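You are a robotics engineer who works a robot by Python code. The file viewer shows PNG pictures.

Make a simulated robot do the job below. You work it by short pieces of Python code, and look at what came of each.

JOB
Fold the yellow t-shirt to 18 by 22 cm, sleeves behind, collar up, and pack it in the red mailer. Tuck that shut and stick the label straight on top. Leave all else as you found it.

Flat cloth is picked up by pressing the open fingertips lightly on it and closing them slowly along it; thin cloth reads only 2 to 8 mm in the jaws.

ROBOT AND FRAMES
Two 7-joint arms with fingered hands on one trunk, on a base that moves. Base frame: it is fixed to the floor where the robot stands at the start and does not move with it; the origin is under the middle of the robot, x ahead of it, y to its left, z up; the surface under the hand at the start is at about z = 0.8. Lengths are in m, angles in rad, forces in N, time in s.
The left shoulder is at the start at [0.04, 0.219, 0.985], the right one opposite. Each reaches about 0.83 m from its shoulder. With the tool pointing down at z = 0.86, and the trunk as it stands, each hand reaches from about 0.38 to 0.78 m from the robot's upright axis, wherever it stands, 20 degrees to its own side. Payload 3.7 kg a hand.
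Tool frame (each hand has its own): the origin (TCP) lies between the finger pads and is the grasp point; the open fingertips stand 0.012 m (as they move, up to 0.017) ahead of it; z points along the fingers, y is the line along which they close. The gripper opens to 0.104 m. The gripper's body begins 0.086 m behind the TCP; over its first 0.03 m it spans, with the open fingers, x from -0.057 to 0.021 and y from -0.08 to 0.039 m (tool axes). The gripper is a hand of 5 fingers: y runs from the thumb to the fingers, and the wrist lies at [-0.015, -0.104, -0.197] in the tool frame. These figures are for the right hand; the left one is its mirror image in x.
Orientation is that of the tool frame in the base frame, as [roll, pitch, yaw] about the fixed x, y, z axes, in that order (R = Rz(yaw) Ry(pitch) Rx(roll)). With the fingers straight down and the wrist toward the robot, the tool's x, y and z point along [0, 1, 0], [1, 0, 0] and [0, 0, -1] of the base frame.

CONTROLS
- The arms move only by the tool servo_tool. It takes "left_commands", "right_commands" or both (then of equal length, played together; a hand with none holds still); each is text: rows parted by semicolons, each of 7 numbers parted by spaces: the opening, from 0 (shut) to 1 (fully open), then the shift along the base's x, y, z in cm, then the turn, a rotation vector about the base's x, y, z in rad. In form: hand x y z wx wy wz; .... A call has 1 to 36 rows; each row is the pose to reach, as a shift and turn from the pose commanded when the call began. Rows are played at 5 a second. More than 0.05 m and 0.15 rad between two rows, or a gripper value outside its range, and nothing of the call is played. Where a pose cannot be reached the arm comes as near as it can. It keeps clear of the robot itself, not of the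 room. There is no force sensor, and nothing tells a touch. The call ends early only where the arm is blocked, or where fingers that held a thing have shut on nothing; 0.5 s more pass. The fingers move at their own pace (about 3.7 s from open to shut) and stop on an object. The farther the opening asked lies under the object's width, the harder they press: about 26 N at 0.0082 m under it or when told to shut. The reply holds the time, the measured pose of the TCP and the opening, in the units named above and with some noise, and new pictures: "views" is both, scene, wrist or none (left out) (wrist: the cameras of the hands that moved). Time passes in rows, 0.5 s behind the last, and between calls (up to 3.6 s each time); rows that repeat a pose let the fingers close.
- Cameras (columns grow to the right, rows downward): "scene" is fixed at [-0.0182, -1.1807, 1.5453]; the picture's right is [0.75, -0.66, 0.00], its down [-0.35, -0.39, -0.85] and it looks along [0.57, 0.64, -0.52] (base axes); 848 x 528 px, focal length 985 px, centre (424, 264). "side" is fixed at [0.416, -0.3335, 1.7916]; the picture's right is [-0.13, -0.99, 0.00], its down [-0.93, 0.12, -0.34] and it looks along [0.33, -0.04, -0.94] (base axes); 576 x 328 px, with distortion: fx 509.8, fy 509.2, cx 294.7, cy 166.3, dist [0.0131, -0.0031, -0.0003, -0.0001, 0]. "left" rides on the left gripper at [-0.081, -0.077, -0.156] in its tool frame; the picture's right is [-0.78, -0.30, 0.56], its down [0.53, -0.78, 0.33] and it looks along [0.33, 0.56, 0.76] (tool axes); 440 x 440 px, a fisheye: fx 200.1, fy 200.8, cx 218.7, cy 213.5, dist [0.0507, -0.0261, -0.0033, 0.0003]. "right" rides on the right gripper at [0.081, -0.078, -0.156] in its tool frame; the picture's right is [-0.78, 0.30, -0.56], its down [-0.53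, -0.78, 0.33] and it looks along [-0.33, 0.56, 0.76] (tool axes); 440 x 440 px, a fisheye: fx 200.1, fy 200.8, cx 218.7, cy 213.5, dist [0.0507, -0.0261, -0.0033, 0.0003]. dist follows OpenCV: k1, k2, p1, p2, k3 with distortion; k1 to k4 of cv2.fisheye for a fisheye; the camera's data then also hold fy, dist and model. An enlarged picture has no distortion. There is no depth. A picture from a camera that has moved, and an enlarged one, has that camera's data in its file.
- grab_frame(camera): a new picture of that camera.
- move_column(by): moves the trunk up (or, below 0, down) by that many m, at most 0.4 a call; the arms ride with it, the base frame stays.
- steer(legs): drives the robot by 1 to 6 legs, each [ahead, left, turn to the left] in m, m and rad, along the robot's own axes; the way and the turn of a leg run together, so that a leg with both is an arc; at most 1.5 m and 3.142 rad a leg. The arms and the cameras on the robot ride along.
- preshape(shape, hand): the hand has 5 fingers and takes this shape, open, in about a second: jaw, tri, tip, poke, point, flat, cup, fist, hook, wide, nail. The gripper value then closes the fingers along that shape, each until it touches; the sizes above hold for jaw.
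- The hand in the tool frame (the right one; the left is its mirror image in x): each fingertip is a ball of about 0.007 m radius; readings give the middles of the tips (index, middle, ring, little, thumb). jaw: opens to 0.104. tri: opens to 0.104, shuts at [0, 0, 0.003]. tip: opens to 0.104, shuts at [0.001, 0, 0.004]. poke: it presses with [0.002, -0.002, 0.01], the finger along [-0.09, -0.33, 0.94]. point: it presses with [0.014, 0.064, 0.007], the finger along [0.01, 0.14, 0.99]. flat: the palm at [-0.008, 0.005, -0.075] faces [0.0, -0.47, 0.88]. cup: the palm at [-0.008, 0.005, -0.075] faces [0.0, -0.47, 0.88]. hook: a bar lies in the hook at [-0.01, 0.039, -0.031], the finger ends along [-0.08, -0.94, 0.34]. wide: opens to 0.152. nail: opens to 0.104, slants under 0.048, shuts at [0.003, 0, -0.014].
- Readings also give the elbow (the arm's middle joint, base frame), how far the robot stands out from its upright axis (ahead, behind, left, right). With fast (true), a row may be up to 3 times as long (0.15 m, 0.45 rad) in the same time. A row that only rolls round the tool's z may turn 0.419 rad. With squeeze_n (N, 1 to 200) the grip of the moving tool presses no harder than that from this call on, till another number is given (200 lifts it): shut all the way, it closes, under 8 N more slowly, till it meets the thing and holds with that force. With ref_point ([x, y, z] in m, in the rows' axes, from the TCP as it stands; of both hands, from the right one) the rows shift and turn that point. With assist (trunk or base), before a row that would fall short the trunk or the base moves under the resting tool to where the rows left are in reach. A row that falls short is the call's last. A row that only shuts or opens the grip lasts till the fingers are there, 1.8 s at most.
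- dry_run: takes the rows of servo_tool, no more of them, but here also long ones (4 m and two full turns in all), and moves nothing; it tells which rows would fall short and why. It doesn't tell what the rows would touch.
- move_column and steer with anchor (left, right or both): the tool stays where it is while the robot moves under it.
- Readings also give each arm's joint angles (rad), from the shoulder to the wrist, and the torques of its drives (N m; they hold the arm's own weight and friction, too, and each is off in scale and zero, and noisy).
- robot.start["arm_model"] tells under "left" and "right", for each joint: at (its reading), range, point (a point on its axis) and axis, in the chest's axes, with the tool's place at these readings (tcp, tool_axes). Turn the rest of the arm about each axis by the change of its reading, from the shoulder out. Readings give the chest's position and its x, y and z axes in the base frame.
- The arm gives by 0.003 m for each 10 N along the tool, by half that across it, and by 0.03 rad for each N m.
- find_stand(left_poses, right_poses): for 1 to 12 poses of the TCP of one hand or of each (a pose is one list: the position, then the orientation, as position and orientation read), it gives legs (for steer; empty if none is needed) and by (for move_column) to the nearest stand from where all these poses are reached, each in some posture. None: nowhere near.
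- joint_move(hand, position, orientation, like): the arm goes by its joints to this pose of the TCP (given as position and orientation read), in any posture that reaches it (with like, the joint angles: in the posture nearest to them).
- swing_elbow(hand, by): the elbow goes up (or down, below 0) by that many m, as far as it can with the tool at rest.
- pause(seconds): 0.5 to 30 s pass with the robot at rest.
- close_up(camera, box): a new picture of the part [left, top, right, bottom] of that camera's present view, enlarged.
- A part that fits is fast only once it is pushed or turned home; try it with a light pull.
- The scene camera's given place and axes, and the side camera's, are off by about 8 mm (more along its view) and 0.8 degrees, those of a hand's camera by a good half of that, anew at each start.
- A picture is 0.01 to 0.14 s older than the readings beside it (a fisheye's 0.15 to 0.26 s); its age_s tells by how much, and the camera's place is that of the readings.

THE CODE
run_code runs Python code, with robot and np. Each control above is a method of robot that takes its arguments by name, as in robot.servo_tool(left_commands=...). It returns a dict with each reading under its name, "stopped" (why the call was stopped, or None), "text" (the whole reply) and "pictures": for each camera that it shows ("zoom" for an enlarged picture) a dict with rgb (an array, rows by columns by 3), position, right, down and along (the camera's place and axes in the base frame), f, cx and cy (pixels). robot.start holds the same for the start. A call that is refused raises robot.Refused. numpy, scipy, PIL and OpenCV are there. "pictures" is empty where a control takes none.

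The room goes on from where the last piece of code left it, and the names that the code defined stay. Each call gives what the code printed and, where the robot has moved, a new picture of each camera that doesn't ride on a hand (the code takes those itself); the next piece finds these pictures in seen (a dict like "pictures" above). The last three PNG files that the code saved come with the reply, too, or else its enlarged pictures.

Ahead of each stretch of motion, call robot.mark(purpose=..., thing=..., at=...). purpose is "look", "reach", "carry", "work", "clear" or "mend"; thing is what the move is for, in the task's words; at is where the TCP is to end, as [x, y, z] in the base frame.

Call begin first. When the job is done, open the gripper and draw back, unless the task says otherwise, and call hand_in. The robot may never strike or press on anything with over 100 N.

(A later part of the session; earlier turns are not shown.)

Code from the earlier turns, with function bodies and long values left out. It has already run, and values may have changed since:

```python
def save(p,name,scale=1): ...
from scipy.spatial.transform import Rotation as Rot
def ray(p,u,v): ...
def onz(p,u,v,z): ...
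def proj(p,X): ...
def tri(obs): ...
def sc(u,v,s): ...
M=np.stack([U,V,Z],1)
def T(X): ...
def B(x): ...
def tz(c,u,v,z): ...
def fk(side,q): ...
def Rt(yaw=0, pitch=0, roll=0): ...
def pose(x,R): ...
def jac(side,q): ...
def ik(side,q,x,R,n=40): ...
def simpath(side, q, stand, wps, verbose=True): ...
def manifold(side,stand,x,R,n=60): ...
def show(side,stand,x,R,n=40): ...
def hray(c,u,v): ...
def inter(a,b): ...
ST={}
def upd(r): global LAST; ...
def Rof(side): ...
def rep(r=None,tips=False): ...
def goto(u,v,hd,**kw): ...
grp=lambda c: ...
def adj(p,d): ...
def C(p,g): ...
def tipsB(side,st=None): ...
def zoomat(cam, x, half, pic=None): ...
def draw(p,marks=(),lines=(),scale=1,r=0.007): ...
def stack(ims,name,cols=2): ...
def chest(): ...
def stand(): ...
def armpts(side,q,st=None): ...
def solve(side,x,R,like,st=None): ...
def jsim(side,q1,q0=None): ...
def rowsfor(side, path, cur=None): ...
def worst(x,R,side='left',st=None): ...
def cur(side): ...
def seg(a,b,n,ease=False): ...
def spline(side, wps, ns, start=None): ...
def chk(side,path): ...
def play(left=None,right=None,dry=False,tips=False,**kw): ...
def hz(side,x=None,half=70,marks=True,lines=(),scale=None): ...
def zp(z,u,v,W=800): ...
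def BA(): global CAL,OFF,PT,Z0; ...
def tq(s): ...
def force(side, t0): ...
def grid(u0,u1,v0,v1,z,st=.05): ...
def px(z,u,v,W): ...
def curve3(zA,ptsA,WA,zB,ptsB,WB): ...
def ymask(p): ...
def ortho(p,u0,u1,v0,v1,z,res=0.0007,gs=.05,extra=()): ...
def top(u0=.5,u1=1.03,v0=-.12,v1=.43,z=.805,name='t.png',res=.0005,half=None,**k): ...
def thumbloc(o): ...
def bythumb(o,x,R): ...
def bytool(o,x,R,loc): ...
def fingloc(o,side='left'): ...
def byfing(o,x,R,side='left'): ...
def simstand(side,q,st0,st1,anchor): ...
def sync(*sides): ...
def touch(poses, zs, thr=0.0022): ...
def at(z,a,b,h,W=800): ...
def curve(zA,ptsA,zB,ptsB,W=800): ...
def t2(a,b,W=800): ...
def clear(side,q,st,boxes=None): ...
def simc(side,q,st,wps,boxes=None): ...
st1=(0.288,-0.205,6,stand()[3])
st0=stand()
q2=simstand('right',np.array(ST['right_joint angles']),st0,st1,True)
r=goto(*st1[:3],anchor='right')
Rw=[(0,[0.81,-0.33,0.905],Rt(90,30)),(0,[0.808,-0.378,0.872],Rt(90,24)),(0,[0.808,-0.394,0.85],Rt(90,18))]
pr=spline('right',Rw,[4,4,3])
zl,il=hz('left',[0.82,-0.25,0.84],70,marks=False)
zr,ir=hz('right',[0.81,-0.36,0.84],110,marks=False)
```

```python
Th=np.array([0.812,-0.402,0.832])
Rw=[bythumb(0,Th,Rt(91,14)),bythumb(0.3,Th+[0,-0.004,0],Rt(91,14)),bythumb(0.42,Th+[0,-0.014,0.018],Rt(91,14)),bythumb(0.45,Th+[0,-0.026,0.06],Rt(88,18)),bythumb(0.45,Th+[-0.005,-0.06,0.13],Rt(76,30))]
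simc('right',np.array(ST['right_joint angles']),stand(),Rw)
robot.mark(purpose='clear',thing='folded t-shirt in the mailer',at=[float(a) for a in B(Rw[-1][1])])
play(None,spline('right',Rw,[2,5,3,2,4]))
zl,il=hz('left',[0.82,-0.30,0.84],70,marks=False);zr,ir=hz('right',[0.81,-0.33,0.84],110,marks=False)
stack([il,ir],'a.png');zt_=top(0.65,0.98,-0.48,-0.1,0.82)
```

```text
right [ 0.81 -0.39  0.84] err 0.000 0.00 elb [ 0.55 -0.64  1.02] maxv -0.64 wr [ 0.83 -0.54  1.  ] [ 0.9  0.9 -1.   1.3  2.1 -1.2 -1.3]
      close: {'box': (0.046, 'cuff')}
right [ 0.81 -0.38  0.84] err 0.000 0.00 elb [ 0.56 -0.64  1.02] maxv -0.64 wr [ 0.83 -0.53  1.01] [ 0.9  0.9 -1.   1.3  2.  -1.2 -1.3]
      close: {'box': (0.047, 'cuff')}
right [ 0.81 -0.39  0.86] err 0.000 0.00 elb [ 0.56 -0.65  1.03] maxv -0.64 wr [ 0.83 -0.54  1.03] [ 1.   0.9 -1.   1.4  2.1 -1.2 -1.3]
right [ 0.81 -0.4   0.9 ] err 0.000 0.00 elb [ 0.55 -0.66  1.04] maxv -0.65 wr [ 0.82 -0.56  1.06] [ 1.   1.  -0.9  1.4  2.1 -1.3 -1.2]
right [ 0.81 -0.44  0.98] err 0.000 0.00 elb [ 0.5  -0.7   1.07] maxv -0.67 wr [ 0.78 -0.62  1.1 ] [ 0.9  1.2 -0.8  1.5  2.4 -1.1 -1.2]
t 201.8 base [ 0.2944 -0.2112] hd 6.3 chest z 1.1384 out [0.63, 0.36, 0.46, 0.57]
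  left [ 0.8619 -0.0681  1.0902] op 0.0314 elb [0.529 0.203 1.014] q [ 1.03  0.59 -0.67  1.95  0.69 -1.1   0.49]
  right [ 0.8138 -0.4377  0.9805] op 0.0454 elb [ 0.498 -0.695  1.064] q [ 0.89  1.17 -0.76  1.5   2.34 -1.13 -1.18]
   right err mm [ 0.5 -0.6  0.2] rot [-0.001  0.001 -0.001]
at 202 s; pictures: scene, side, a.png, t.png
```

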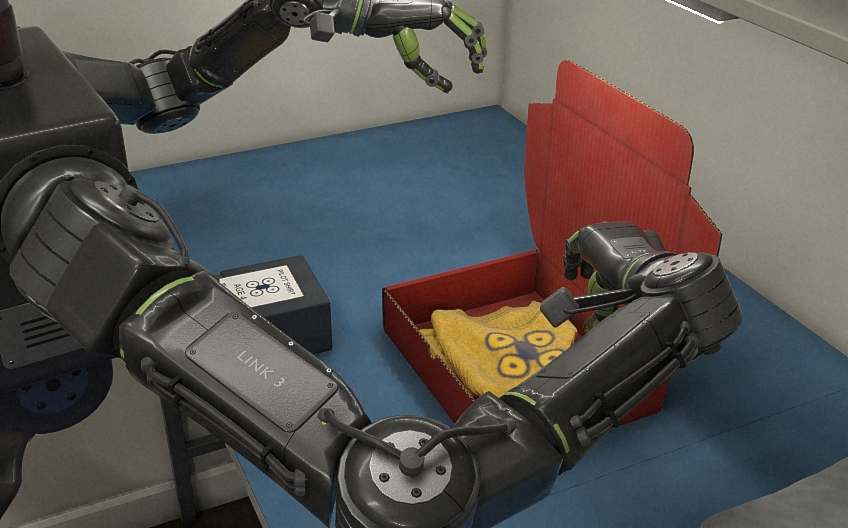

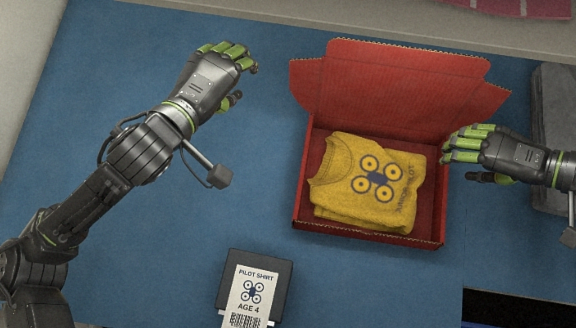

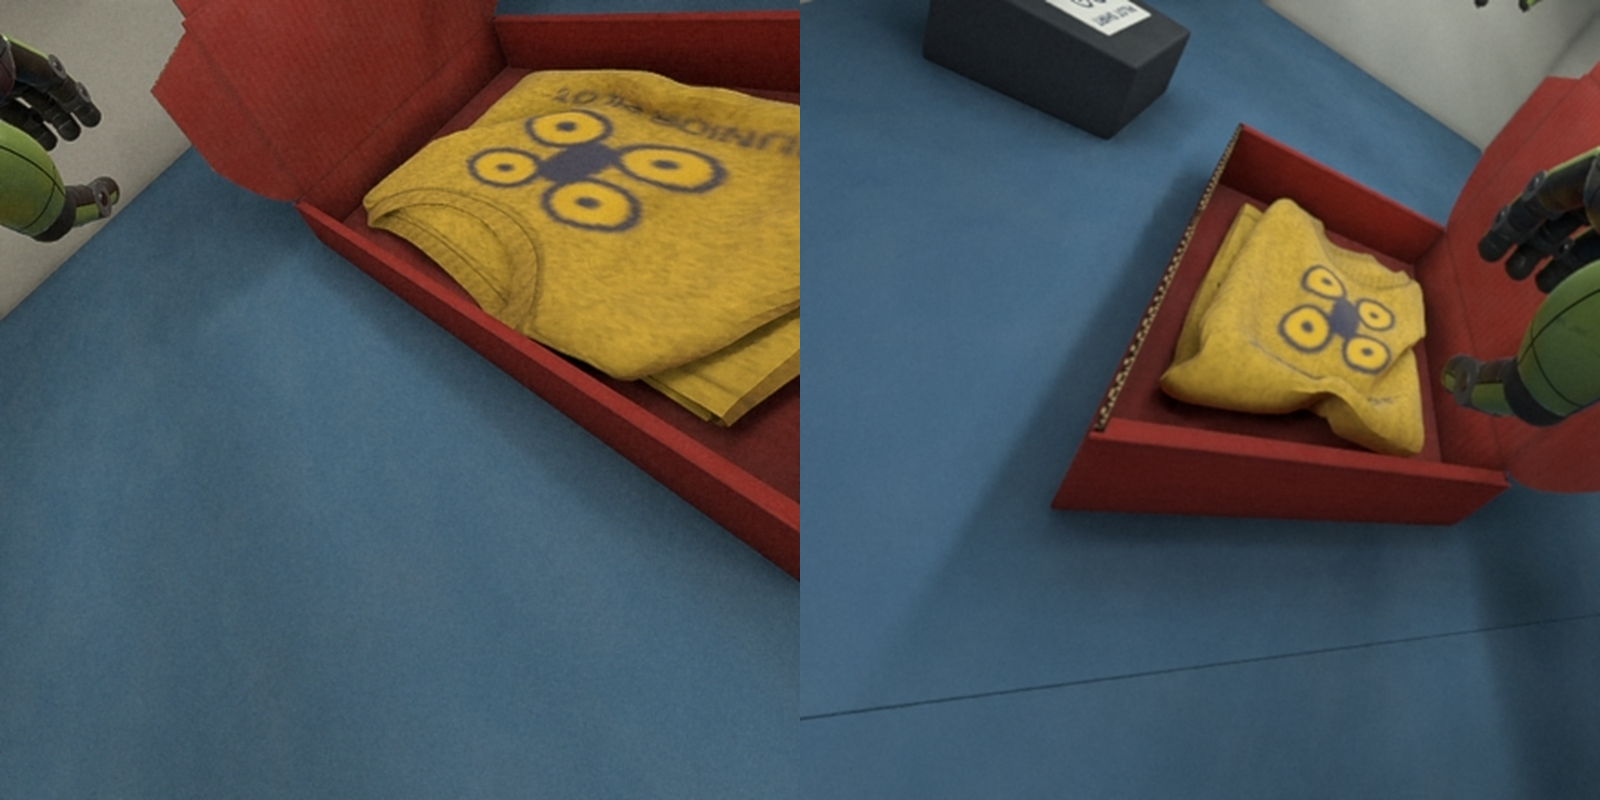

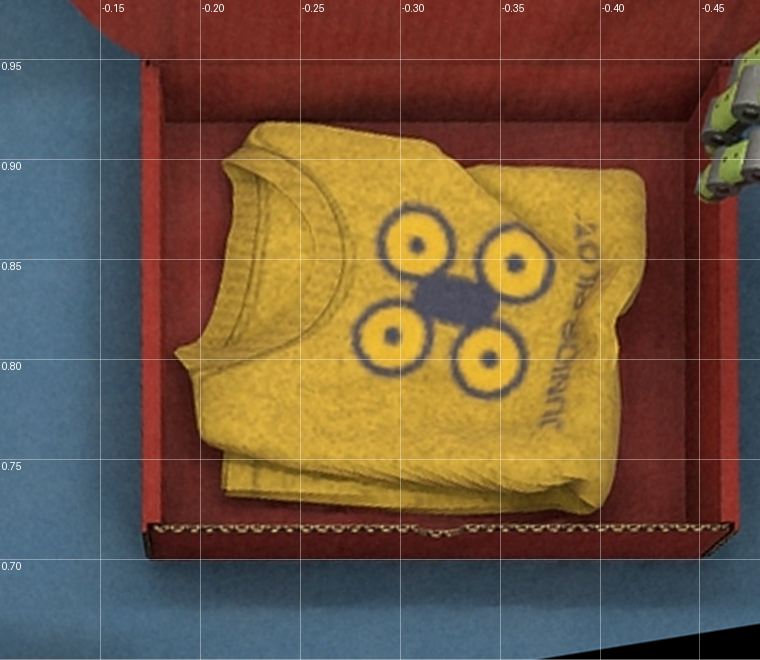

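```python
zs=zoomat('side',[0.82,-0.31,0.83],85);i_s=draw(zs,scale=1200/zs['rgb'].shape[1]);i_s.save('a.png')
zc=zoomat('scene',[0.82,-0.29,0.83],140);i_c=draw(zc,scale=1200/zc['rgb'].shape[1]);i_c.save('b.png')
zr,ir=hz('right',[0.82,-0.31,0.83],60,marks=False);ir.resize((1200,1200)).save('c.png')
```

```text
at 202 s; pictures: a.png, b.png, c.png
```

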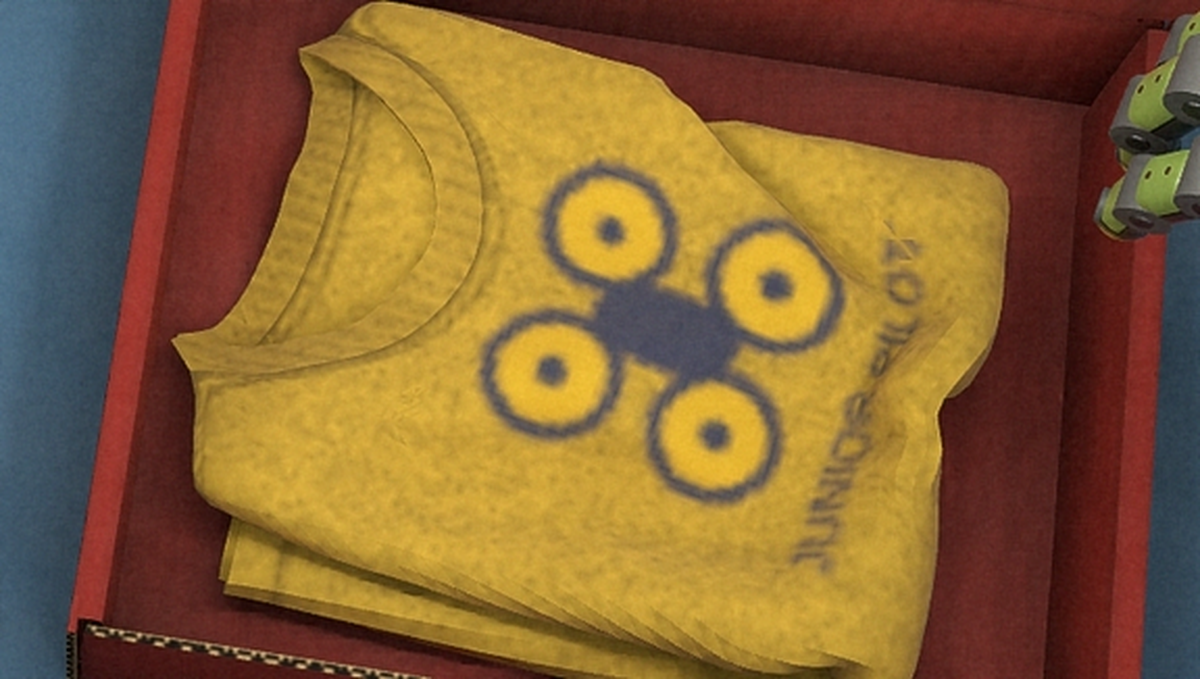

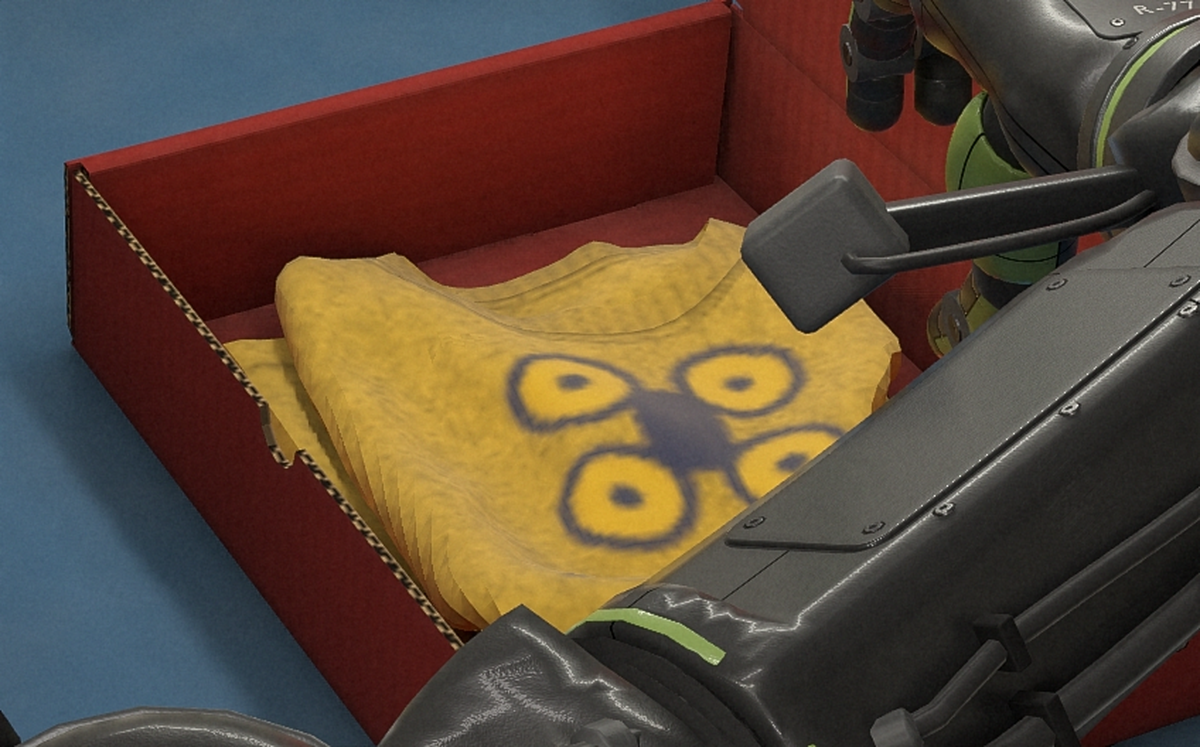

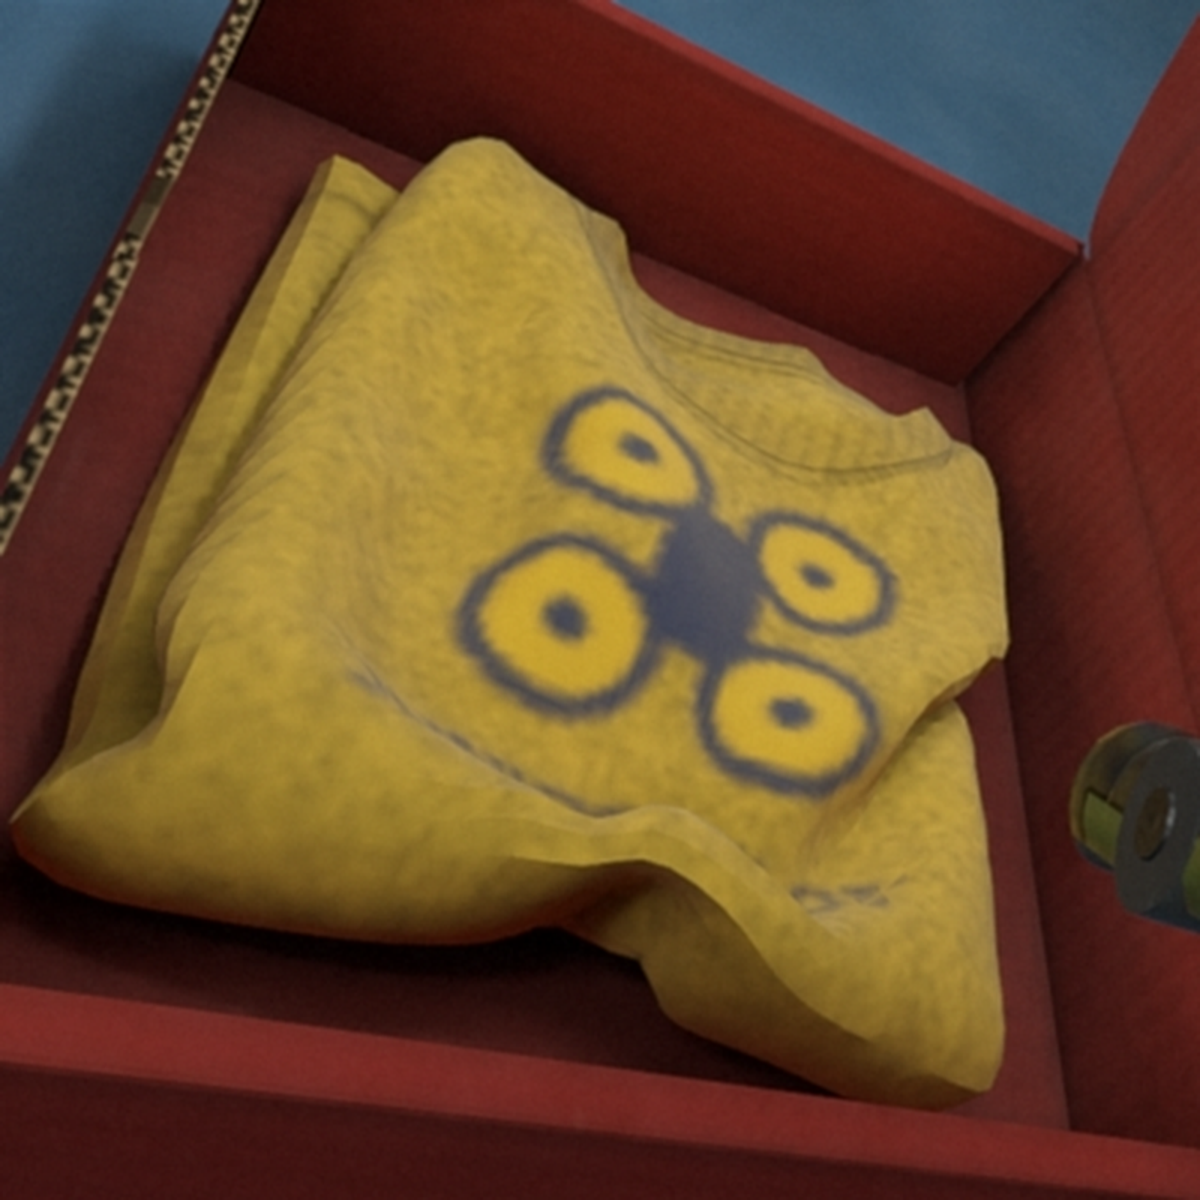

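```python
def t3(**k):
    Z={'a':zs,'b':zc,'c':zr}
    X,e=tri([(Z[n],*px(Z[n],*p,1200)) for n,p in k.items()]);return T(X),e
P={'circ near up':dict(a=(551,371),b=(571,383),c=(637,448)),'circ far up':dict(a=(610,229),b=(738,384),c=(817,575)),'circ near low':dict(a=(714,434),b=(625,495),c=(566,617)),'circ far low':dict(a=(773,286),c=(791,712)),
'collar near':dict(a=(174,340),b=(398,255),c=(620,222)),'collar far':dict(a=(300,52),b=(712,220),c=(926,407)),'hem near':dict(a=(224,592),b=(225,343),c=(334,156)),'shoulder near':dict(a=(197,490),b=(285,265),c=(470,140)),
'pleat':dict(a=(655,73),b=(900,352),c=(1005,657)),'far fold corner':dict(a=(1000,175),c=(990,1085)),'ridge':dict(a=(945,400),c=(660,860)),
'box NL top outer':dict(a=(70,630),b=(66,163)),'floor FL':dict(b=(717,177),c=(960,385))}
Q={}
for n,k in P.items():Q[n],e=t3(**k);print(n,Q[n],e)
# outline from the side picture
import cv2
zf=zoomat('side',[0.82,-0.31,0.83],110);h=cv2.cvtColor(zf['rgb'],cv2.COLOR_RGB2HSV);m=((h[...,0]>17)&(h[...,0]<30)&(h[...,1]>150)&(h[...,2]>70)).astype(np.uint8);m=cv2.morphologyEx(m,cv2.MORPH_OPEN,np.ones((5,5)))
c=max(cv2.findContours(m,cv2.RETR_EXTERNAL,cv2.CHAIN_APPROX_NONE)[0],key=cv2.contourArea)[::4,0]
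pts=np.array([T(onz(zf,a,b,0.822))[:2] for a,b in c],np.float32);print(cv2.minAreaRect(pts*100),pts.min(0),pts.max(0),cv2.contourArea(pts*100))
```

```text
circ near up [ 0.8045 -0.2949  0.8362] [0.0018, 0.0021, 0.0034]
circ far up [ 0.8524 -0.307   0.8292] [0.0018, 0.0024, 0.0038]
circ near low [ 0.795  -0.3427  0.8327] [0.0015, 0.0021, 0.0031]
circ far low [ 0.8389 -0.3536  0.8386] [0.002, 0.002]
collar near [ 0.8037 -0.1884  0.8148] [0.0017, 0.0031, 0.004]
collar far [ 0.8999 -0.2114  0.8138] [0.001, 0.0039, 0.0046]
hem near [ 0.7329 -0.214   0.8184] [0.0011, 0.0032, 0.0028]
shoulder near [ 0.7579 -0.2021  0.8306] [0.0011, 0.0034, 0.0029]
pleat [ 0.9025 -0.3142  0.8299] [0.0019, 0.0023, 0.0039]
far fold corner [ 0.8874 -0.4168  0.8273] [0.0025, 0.0025]
ridge [ 0.808  -0.402   0.8514] [0.0025, 0.0025]
box NL top outer [ 0.704  -0.1735  0.8654] [0.0001, 0.0001]
floor FL [ 0.8718 -0.2605  0.8634] [0.0023, 0.0023]
((81.4459228515625, -30.372482299804688), (22.25885581970215, 18.77760124206543), 81.67182922363281) [ 0.7229 -0.4214] [ 0.9169 -0.1898] 360.0613379297356
at 202 s; pictures: 466_zoom.png
```

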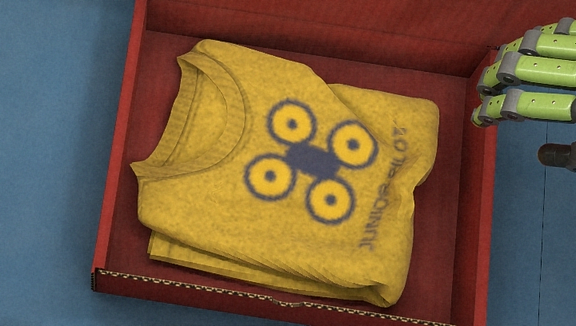

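```python
zs=zoomat('side',[0.87,-0.31,0.97],190);draw(zs,scale=1400/zs['rgb'].shape[1]).save('a.png')
zc=zoomat('scene',[0.9,-0.31,1.0],290);draw(zc,scale=1400/zc['rgb'].shape[1]).save('b.png')
zl,il=hz('left',[0.93,-0.25,1.0],130,marks=False);zr,ir=hz('right',[0.93,-0.3,1.0],130,marks=False);stack([il,ir],'c.png')
```

```text
at 202 s; pictures: a.png, b.png, c.png
```

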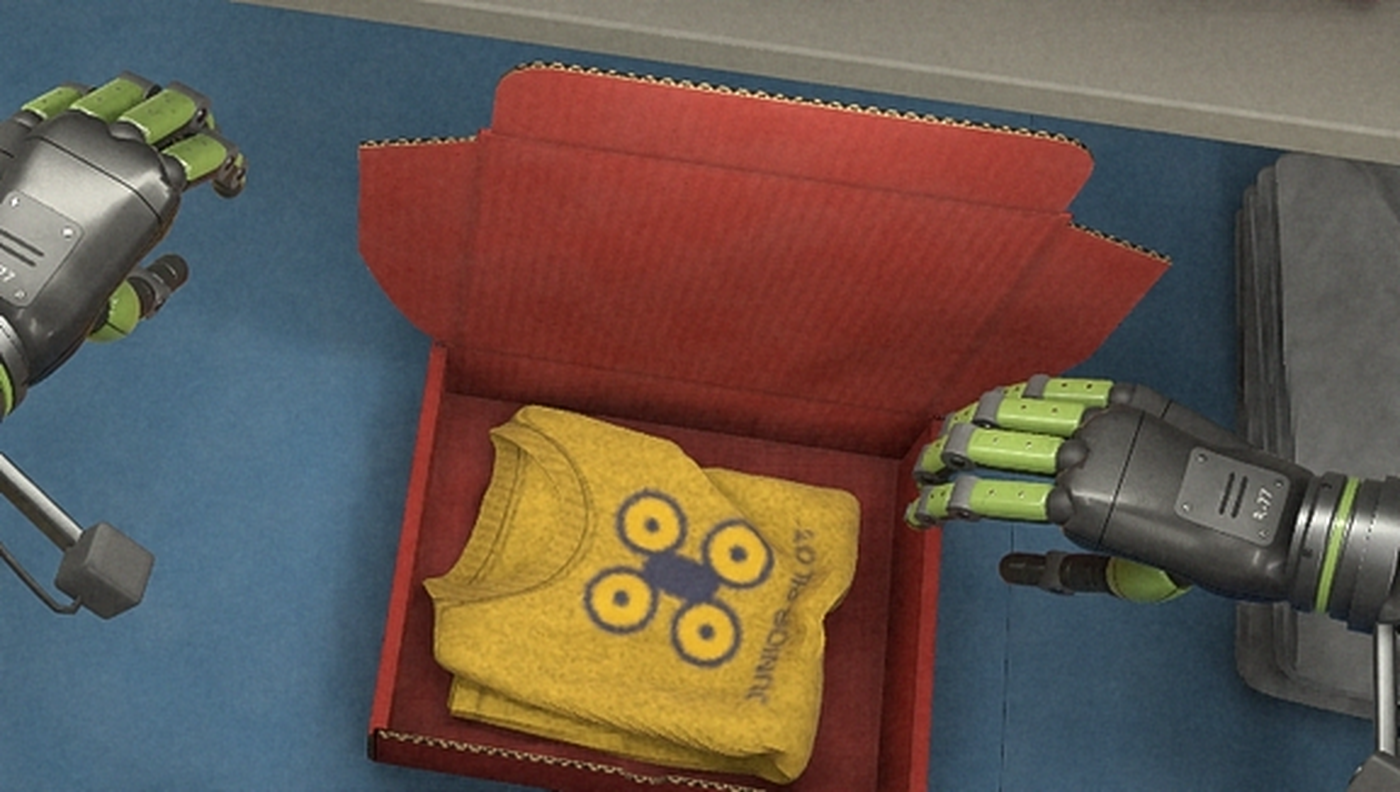

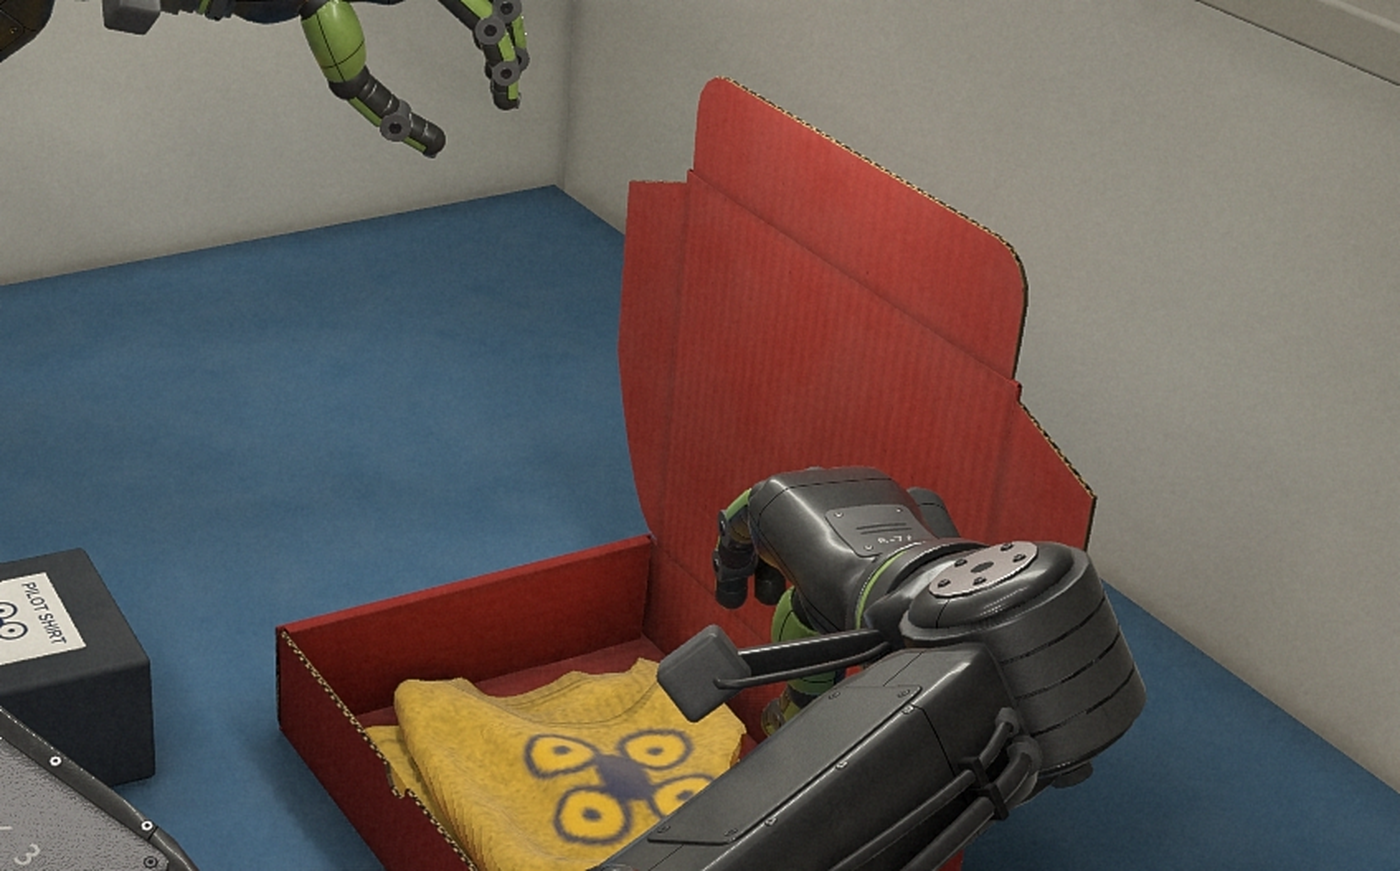

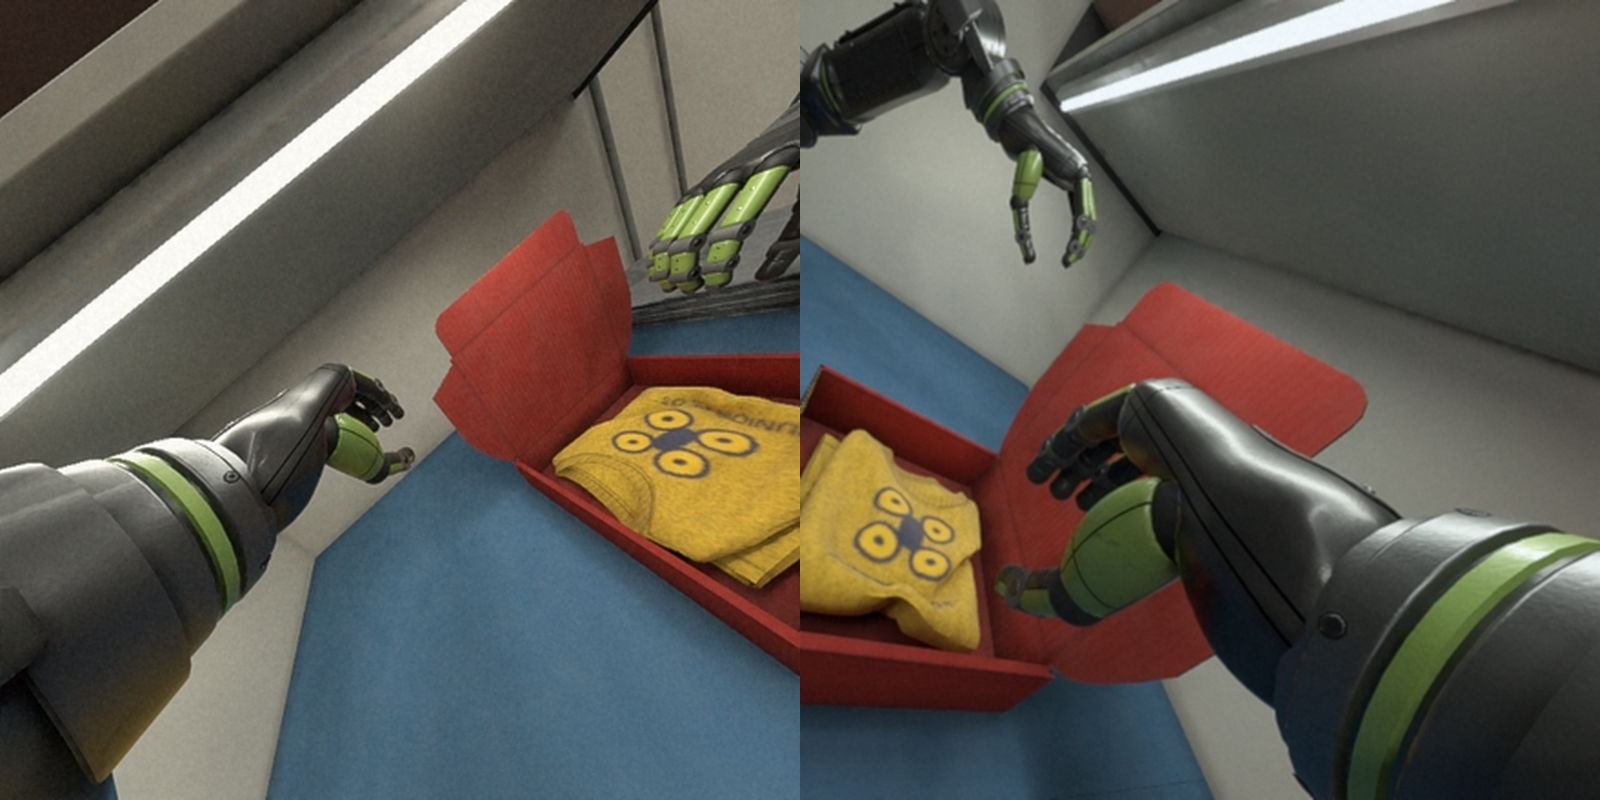

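```python
def t4(**k):
    Z={'a':(zs,1400),'b':(zc,1400),'l':(zl,800),'r':(zr,800)}
    X,e=tri([(Z[n][0],*px(Z[n][0],*p,Z[n][1])) for n,p in k.items()]);return T(X),e
P={'earL tip':dict(a=(360,144),b=(630,181),l=(433,399),r=(285,324)),'earL root':dict(a=(478,139),b=(688,182),l=(453,363),r=(315,325)),'lid TL':dict(a=(482,130),b=(689,170)),
'earR tip':dict(a=(1171,262),b=(1096,497),l=(614,237)),'earR root':dict(a=(1073,225),b=(1020,399),l=(584,247)),'lid TR':dict(a=(1071,214),b=(1020,381)),
'hingeL':dict(a=(443,346),b=(652,535),l=(517,462),r=(198,455)),'hingeR':dict(l=(629,355),r=(252,671)),'earL knee':dict(a=(360,250),b=(619,350)),
'flap TL':dict(a=(530,64),b=(722,76)),'flap TR':dict(a=(1060,133),b=(985,227)),'front L':dict(a=(380,733),b=(284,631))}
for n,k in P.items():Q[n],e=t4(**k);print(n,Q[n],e)
print({k:T(v) for k,v in PT.items()})
```

```text
earL tip [ 0.9264 -0.1298  1.0592] [0.003, 0.0021, 0.0036, 0.0065]
earL root [ 0.9269 -0.1833  1.0794] [0.0019, 0.0027, 0.0034, 0.005]
lid TL [ 0.9283 -0.1863  1.0855] [0.0004, 0.0004]
earR tip [ 0.9318 -0.4978  1.0574] [0.0025, 0.0001, 0.0025]
earR root [ 0.9315 -0.4458  1.0776] [0.0036, 0.0007, 0.0035]
lid TR [ 0.9294 -0.4445  1.0859] [0.0007, 0.0007]
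hingeL [ 0.9258 -0.176   0.867 ] [0.0024, 0.0028, 0.0034, 0.0053]
hingeR [ 0.926  -0.4495  0.8695] [0.0039, 0.0039]
earL knee [ 0.9273 -0.132   0.9607] [0.0001, 0.0001]
flap TL [ 0.9306 -0.2032  1.1392] [0.0009, 0.0009]
flap TR [ 0.9249 -0.417   1.147 ] [0.002, 0.002]
front L [ 0.7058 -0.1785  0.8657] [0.0002, 0.0002]
{'hemN': array([0.4529, 0.5191, 0.804 ]), 'hemF': array([0.7691, 0.6134, 0.804 ]), 'pitF': array([0.8449, 0.3605, 0.8041]), 'cufF1': array([0.8797, 0.3868, 0.8049]), 'cufF2': array([0.9562, 0.3122, 0.8041]), 'colF': array([0.7896, 0.1486, 0.8032]), 'colN': array([0.6857, 0.1183, 0.8029]), 'pitN': array([0.5245, 0.2671, 0.8043]), 'cufN1': array([0.4849, 0.2724, 0.8043]), 'cufN2': array([0.4562, 0.1673, 0.8038]), 'boxFLtop': array([0.7258, 0.0304, 0.865 ]), 'boxFLbot': array([0.726 , 0.0292, 0.8025]), 'boxFRtop': array([ 0.8058, -0.2386,  0.8644]), 'boxFRbot': array([ 0.8059, -0.2408,  0.8023]), 'boxBLtop': array([0.9396, 0.0919, 0.865 ]), 'boxBRtop': array([ 1.0205, -0.1762,  0.866 ]), 'lidL': array([0.9429, 0.0779, 1.0867]), 'lidR': array([ 1.0182, -0.1635,  1.0837]), 'earL': array([0.9277, 0.1343, 1.0581]), 'earR': array([ 1.0335, -0.2163,  1.058 ]), 'labFL': array([0.6081, 0.0856, 0.8768]), 'labFR': array([0.6251, 0.0116, 0.8765]), 'labNL': array([0.4968, 0.0601, 0.8751]), 'labNR': array([ 0.5135, -0.0146,  0.8759]), 'blkFL': array([0.6291, 0.1109, 0.873 ]), 'blkFR': array([ 0.6553, -0.0023,  0.8732]), 'tabcorner': array([1.0372, 0.7431, 0.8016]), 'tabNL': array([0.3292, 0.5387, 0.8017]), 'tabNR': array([ 0.5933, -0.3624,  0.8019])}
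at 202 s; pictures: none, as the robot has not moved
```

```python
def Rh(side,al,tilt):
    s=1 if side=='left' else -1;a,t=np.radians(al),np.radians(tilt)
    z=np.array([np.cos(a)*np.cos(t),-s*np.sin(a)*np.cos(t),-np.sin(t)]);y=np.array([np.sin(a),s*np.cos(a),0])
    return M@np.stack([np.cross(y,z),y,z],1)
HU,HZ,VL,VR=0.927,0.866,-0.185,-0.444
def earF(side,phi,r,z=1.02,off=0.010):
    s=1 if side=='left' else -1;p=np.radians(phi);vc=VL if side=='left' else VR
    return np.array([HU-r*np.sin(p)+off*np.cos(p),vc+s*(r*np.cos(p)+off*np.sin(p)),z])
def op_of(d): return float(np.clip((d-0.015)/0.104,0,1))
def earpath(side,z=1.025,tilt=14):
    s=1 if side=='left' else -1;vc=VL if side=='left' else VR
    pre=bythumb(1.0,[0.885,vc-s*0.032,z+0.005],Rh(side,18,tilt))
    on=bythumb(1.0,[0.915,vc-s*0.036,z],Rh(side,16,tilt))
    W=[bythumb(0.74,[0.916,vc-s*0.038,z],Rh(side,12,tilt)),
       byfing(0.62,earF(side,30,0.04,z),Rh(side,2,tilt),side),
       byfing(0.58,earF(side,60,0.04,z),Rh(side,0,tilt),side),
       byfing(0.55,earF(side,95,0.04,z),Rh(side,3,tilt),side),
       byfing(0.55,earF(side,125,0.04,z),Rh(side,3,tilt),side),
       byfing(0.55,earF(side,145,0.04,z),Rh(side,3,tilt),side)]
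    return pre,on,W
pre,on,W=earpath('left')
mid=(0.65,[0.85,-0.12,1.06],Rot.from_matrix([cur('left')[2],pre[2]]).mean().as_matrix())
q=simc('left',np.array(ST['left_joint angles']),stand(),[mid,pre,on]+W)
for w in [pre,on]+W: print(np.round(w[1]+T(w[2]@thumbloc(w[0])),3),np.round(w[1]+T(w[2]@fingloc(w[0],'left')),3))
print({k:np.round(v,2) for k,v in armpts('right',np.array(ST['right_joint angles'])).items()})
pl=spline('left',[mid,pre,on],[7,7,2]);play(pl,None,dry=True)
play(spline('left',[mid,pre,on]+W,[7,7,2,3,2,2,2,2,2]),None,dry=True)
```

```text
left [ 0.85 -0.12  1.06] err 0.000 0.00 elb [0.5  0.08 0.89] maxv 0.18 wr [ 0.63 -0.08  1.1 ] [ 0.6  0.2 -0.6  2.1 -0.2 -1.2  1.3]
left [ 0.9  -0.16  1.03] err 0.000 0.00 elb [ 0.48 -0.09  0.89] maxv 0.02 wr [ 0.68 -0.2   1.06] [ 0.5 -0.3 -0.5  1.7 -0.9 -1.2  2.1]
      close: {'disp': (-0.049, 'elb')}
left [ 0.93 -0.16  1.03] err 0.000 0.00 elb [ 0.49 -0.09  0.9 ] maxv -0.09 wr [ 0.71 -0.21  1.06] [ 0.6 -0.4 -0.5  1.5 -1.  -1.2  2.2]
      close: {'disp': (-0.04, 'elb')}
left [ 0.92 -0.18  1.03] err 0.000 0.00 elb [ 0.5  -0.09  0.91] maxv -0.09 wr [ 0.71 -0.24  1.06] [ 0.6 -0.4 -0.6  1.5 -1.  -1.3  2.3]
      close: {'disp': (-0.032, 'elb')}
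left [ 0.91 -0.18  1.03] err 0.000 0.00 elb [ 0.53 -0.09  0.93] maxv -0.09 wr [ 0.71 -0.28  1.06] [ 0.7 -0.4 -0.7  1.3 -1.  -1.6  2.5]
      close: {'disp': (-0.007, 'elb')}
left [ 0.89 -0.19  1.03] err 0.000 0.00 elb [ 0.53 -0.09  0.94] maxv -0.09 wr [ 0.7  -0.3   1.06] [ 0.8 -0.4 -0.8  1.3 -1.  -1.7  2.5]
      close: {'disp': (-0.005, 'elb')}
left [ 0.88 -0.21  1.03] err 0.000 0.00 elb [ 0.53 -0.09  0.93] maxv -0.09 wr [ 0.68 -0.31  1.06] [ 0.7 -0.4 -0.9  1.4 -1.  -1.7  2.5]
      close: {'disp': (-0.008, 'elb')}
left [ 0.88 -0.24  1.03] err 0.002 0.00 elb [ 0.55 -0.09  0.95] maxv -0.09 wr [ 0.68 -0.33  1.06] [ 0.8 -0.4 -1.   1.3 -0.9 -1.8  2.6]
      close: {'disp': (0.013, 'elb')}
left [ 0.89 -0.25  1.03] err 0.003 0.01 elb [ 0.56 -0.09  0.98] maxv -0.09 wr [ 0.69 -0.34  1.06] [ 0.9 -0.4 -1.1  1.2 -0.8 -1.8  2.7]
      close: {'disp': (0.034, 'elb')}
[ 0.885 -0.217  1.03 ] [ 0.922 -0.104  1.026]
[ 0.915 -0.221  1.025] [ 0.948 -0.107  1.021]
[ 0.916 -0.223  1.025] [ 0.935 -0.133  1.021]
[ 0.913 -0.225  1.029] [ 0.916 -0.145  1.025]
[ 0.897 -0.232  1.029] [ 0.897 -0.156  1.025]
[ 0.882 -0.251  1.029] [ 0.886 -0.179  1.025]
[ 0.885 -0.272  1.029] [ 0.888 -0.2    1.025]
[ 0.892 -0.284  1.029] [ 0.896 -0.212  1.025]
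{'tcp': array([ 0.82, -0.43,  0.98]), 'elb': array([ 0.5 , -0.69,  1.06]), 'wr': array([ 0.79, -0.62,  1.1 ]), 'cam': array([ 0.69, -0.56,  1.08]), 'lit': array([ 0.88, -0.41,  1.03]), 'th': array([ 0.8 , -0.49,  0.95])}
16 rows {'left': (np.float64(0.016), 0.124)} ['every row is in reach'] worst elbow v 0.257
29 rows {'left': (np.float64(0.017), 0.124)} ['every row is in reach'] worst elbow v 0.257
at 202 s; pictures: scene, side
```

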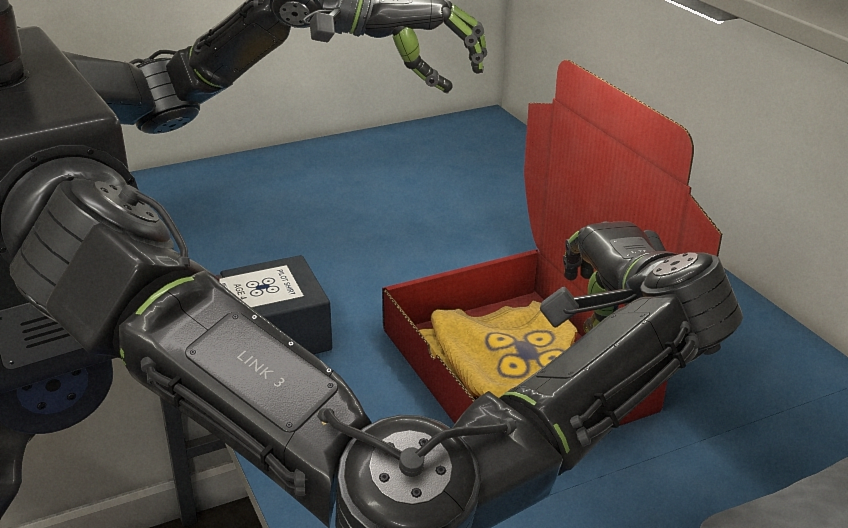

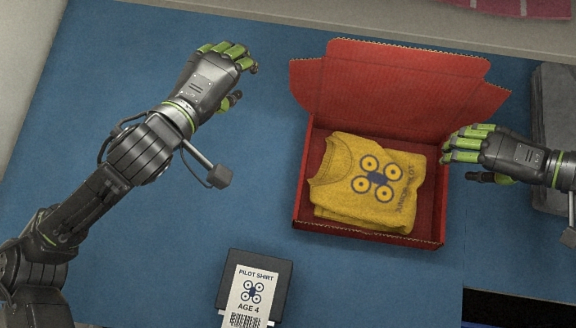

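```python
def earpath(side,z=1.022,tilt=30,al=28):
    s=1 if side=='left' else -1;vc=VL if side=='left' else VR
    pre=bythumb(0.8,[0.885,vc+s*0.004,z+0.015],Rh(side,al,tilt))
    on=bythumb(0.75,[0.915,vc-s*0.008,z],Rh(side,al,tilt))
    W=[bythumb(0.4,[0.916,vc-s*0.009,z],Rh(side,al-3,tilt)),
       byfing(0.12,earF(side,52,0.026,z),Rh(side,al-3,tilt),side),
       byfing(0.24,earF(side,85,0.034,z),Rh(side,al,tilt),side),
       byfing(0.36,earF(side,115,0.037,z),Rh(side,al,tilt),side),
       byfing(0.42,earF(side,140,0.038,z),Rh(side,al,tilt),side)]
    return pre,on,W
st0=stand()
for cz,tilt in [(st0[3],30),(st0[3],45),(1.23,30)]:
  print('=====',cz,tilt);st=(*st0[:3],cz)
  for side in('left','right'):
    pre,on,W=earpath(side,tilt=tilt)
    q=simstand(side,np.array(ST[side+'_joint angles']),st0,st,True)
    mid=(0.6,(cur(side)[1]+pre[1])/2,Rot.from_matrix([cur(side)[2],pre[2]]).mean().as_matrix())
    simc(side,q,st,[mid,pre,on]+W[1::3])
```

```text
===== 1.1384 30
left [ 0.88 -0.1   1.06] err 0.000 0.00 elb [0.54 0.11 0.94] maxv 0.16 wr [ 0.68 -0.05  1.14] [ 0.8  0.3 -0.6  2.   0.1 -1.3  1.2]
left [ 0.91 -0.14  1.04] err 0.000 0.00 elb [ 0.54 -0.02  0.92] maxv 0.04 wr [ 0.7  -0.14  1.12] [ 0.7 -0.1 -0.5  1.8 -0.4 -1.5  1.8]
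      close: {'disp': (-0.005, 'elb')}
left [ 0.93 -0.15  1.02] err 0.000 0.00 elb [ 0.54 -0.03  0.93] maxv -0.02 wr [ 0.73 -0.16  1.11] [ 0.8 -0.2 -0.6  1.6 -0.4 -1.4  1.9]
      close: {'disp': (-0.004, 'elb')}
left [ 0.91 -0.17  1.03] err 0.000 0.00 elb [ 0.53 -0.05  0.92] maxv -0.04 wr [ 0.7  -0.19  1.11] [ 0.7 -0.2 -0.6  1.7 -0.6 -1.5  1.9]
      close: {'disp': (-0.018, 'elb')}
left [ 0.88 -0.23  1.03] err 0.000 0.00 elb [ 0.53 -0.07  0.92] maxv -0.06 wr [ 0.67 -0.24  1.11] [ 0.7 -0.3 -0.7  1.6 -0.6 -1.6  1.9]
      close: {'disp': (-0.02, 'elb')}
right [ 0.86 -0.47  1.01] err 0.000 0.00 elb [ 0.43 -0.73  1.11] maxv -0.72 wr [ 0.69 -0.6   1.06] [ 0.6  1.5 -0.8  1.9  2.8 -0.  -0.7]
right [ 0.91 -0.49  1.04] err 0.134 0.68 elb [ 0.5  -0.71  1.16] maxv -0.71 wr [ 0.66 -0.46  1.12] [ 1.9  1.3 -2.   2.2  2.8  1.2 -0.3]
right [ 0.93 -0.48  1.02] err 0.110 0.52 elb [ 0.52 -0.65  0.98] maxv -0.65 wr [ 0.7  -0.46  1.12] [ 0.6  0.9 -0.4  2.1  2.8  1.4 -1. ]
right [ 0.91 -0.46  1.03] err 0.002 0.01 elb [ 0.53 -0.37  0.88] maxv -0.37 wr [ 0.7  -0.44  1.11] [ 0.6 -0.1  0.3  2.1  2.8  1.4 -2. ]
right [ 0.88 -0.4   1.03] err 0.000 0.00 elb [ 0.51 -0.34  0.87] maxv -0.34 wr [ 0.67 -0.39  1.11] [ 0.5 -0.2  0.1  2.2  2.7  1.4 -2. ]
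===== 1.1384 45
left [ 0.88 -0.1   1.06] err 0.000 0.00 elb [0.56 0.1  0.97] maxv 0.16 wr [ 0.69 -0.07  1.16] [ 0.9  0.2 -0.7  1.9  0.1 -1.5  1.2]
left [ 0.91 -0.14  1.04] err 0.000 0.00 elb [ 0.58 -0.01  0.97] maxv 0.05 wr [ 0.72 -0.16  1.17] [ 0.9 -0.1 -0.6  1.6 -0.3 -1.8  1.7]
      close: {'disp': (0.04, 'elb')}
left [ 0.94 -0.15  1.02] err 0.000 0.00 elb [ 0.58 -0.02  0.97] maxv -0.01 wr [ 0.75 -0.17  1.15] [ 1.  -0.2 -0.6  1.5 -0.3 -1.7  1.8]
      close: {'disp': (0.042, 'elb')}
left [ 0.91 -0.17  1.03] err 0.000 0.00 elb [ 0.57 -0.04  0.97] maxv -0.03 wr [ 0.73 -0.2   1.16] [ 0.9 -0.2 -0.7  1.5 -0.3 -1.8  1.8]
      close: {'disp': (0.032, 'elb')}
left [ 0.88 -0.23  1.03] err 0.000 0.00 elb [ 0.57 -0.07  0.97] maxv -0.05 wr [ 0.7  -0.26  1.16] [ 0.9 -0.3 -0.7  1.5 -0.4 -1.8  1.9]
      close: {'disp': (0.031, 'elb')}
right [ 0.86 -0.46  1.01] err 0.000 0.00 elb [ 0.44 -0.73  1.12] maxv -0.72 wr [ 0.69 -0.59  1.09] [ 1.   1.5 -1.1  1.9  1.1 -0.2  0.9]
right [ 0.91 -0.49  1.04] err 0.000 0.00 elb [ 0.54 -0.68  1.07] maxv -0.68 wr [ 0.72 -0.47  1.17] [ 1.1  1.1 -0.8  2.   0.6 -1.5  2.1]
right [ 0.94 -0.48  1.02] err 0.000 0.00 elb [ 0.56 -0.66  1.06] maxv -0.66 wr [ 0.75 -0.46  1.15] [ 1.1  1.  -0.9  1.9  0.5 -1.5  2.1]
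right [ 0.91 -0.46  1.03] err 0.000 0.00 elb [ 0.57 -0.65  1.06] maxv -0.65 wr [ 0.73 -0.42  1.16] [ 1.1  0.9 -0.9  2.   0.5 -1.6  2.2]
right [ 0.88 -0.4   1.03] err 0.000 0.00 elb [ 0.59 -0.62  1.05] maxv -0.62 wr [ 0.7  -0.37  1.16] [ 1.1  0.8 -0.9  2.1  0.4 -1.8  2.3]
===== 1.23 30
left [ 0.88 -0.1   1.06] err 0.000 0.00 elb [0.48 0.08 0.97] maxv 0.15 wr [ 0.68 -0.05  1.14] [ 0.5  0.2 -0.5  1.9 -0.1 -1.1  1.1]
left [ 0.91 -0.14  1.04] err 0.000 0.00 elb [ 0.47 -0.07  0.97] maxv 0.00 wr [ 0.7  -0.14  1.12] [ 0.4 -0.3 -0.4  1.7 -0.6 -1.2  1.7]
      close: {'disp': (0.026, 'elb')}
left [ 0.93 -0.15  1.02] err 0.000 0.00 elb [ 0.48 -0.07  0.98] maxv -0.07 wr [ 0.73 -0.16  1.11] [ 0.5 -0.3 -0.4  1.5 -0.7 -1.1  1.8]
      close: {'disp': (0.035, 'elb')}
left [ 0.91 -0.17  1.03] err 0.000 0.00 elb [ 0.46 -0.09  0.97] maxv -0.08 wr [ 0.7  -0.19  1.11] [ 0.4 -0.4 -0.5  1.6 -0.8 -1.2  1.8]
      close: {'disp': (0.034, 'elb')}
left [ 0.88 -0.23  1.03] err 0.000 0.00 elb [ 0.46 -0.1   0.97] maxv -0.10 wr [ 0.67 -0.24  1.11] [ 0.4 -0.4 -0.6  1.6 -0.8 -1.2  1.9]
      close: {'disp': (0.036, 'elb')}
right [ 0.86 -0.47  1.01] err 0.000 0.00 elb [ 0.43 -0.71  1.12] maxv -0.71 wr [ 0.69 -0.6   1.06] [ 0.2  1.2 -0.4  1.8  2.8 -0.1 -1.1]
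right [ 0.91 -0.49  1.04] err 0.078 0.41 elb [ 0.49 -0.69  1.13] maxv -0.69 wr [ 0.69 -0.47  1.13] [ 0.7  1.2 -0.9  2.1  2.8  1.2 -0.5]
right [ 0.93 -0.48  1.02] err 0.041 0.21 elb [ 0.49 -0.45  0.94] maxv -0.45 wr [ 0.73 -0.47  1.11] [ 0.4  0.1  0.2  1.9  2.8  1.1 -1.8]
right [ 0.91 -0.46  1.03] err 0.009 0.05 elb [ 0.47 -0.36  0.94] maxv -0.36 wr [ 0.7  -0.44  1.11] [ 0.3 -0.2  0.3  2.   2.8  1.1 -2. ]
right [ 0.88 -0.4   1.03] err 0.000 0.00 elb [ 0.44 -0.33  0.94] maxv -0.33 wr [ 0.67 -0.39  1.11] [ 0.3 -0.3  0.2  2.1  2.8  1.1 -2. ]
at 202 s; pictures: none, as the robot has not moved
```

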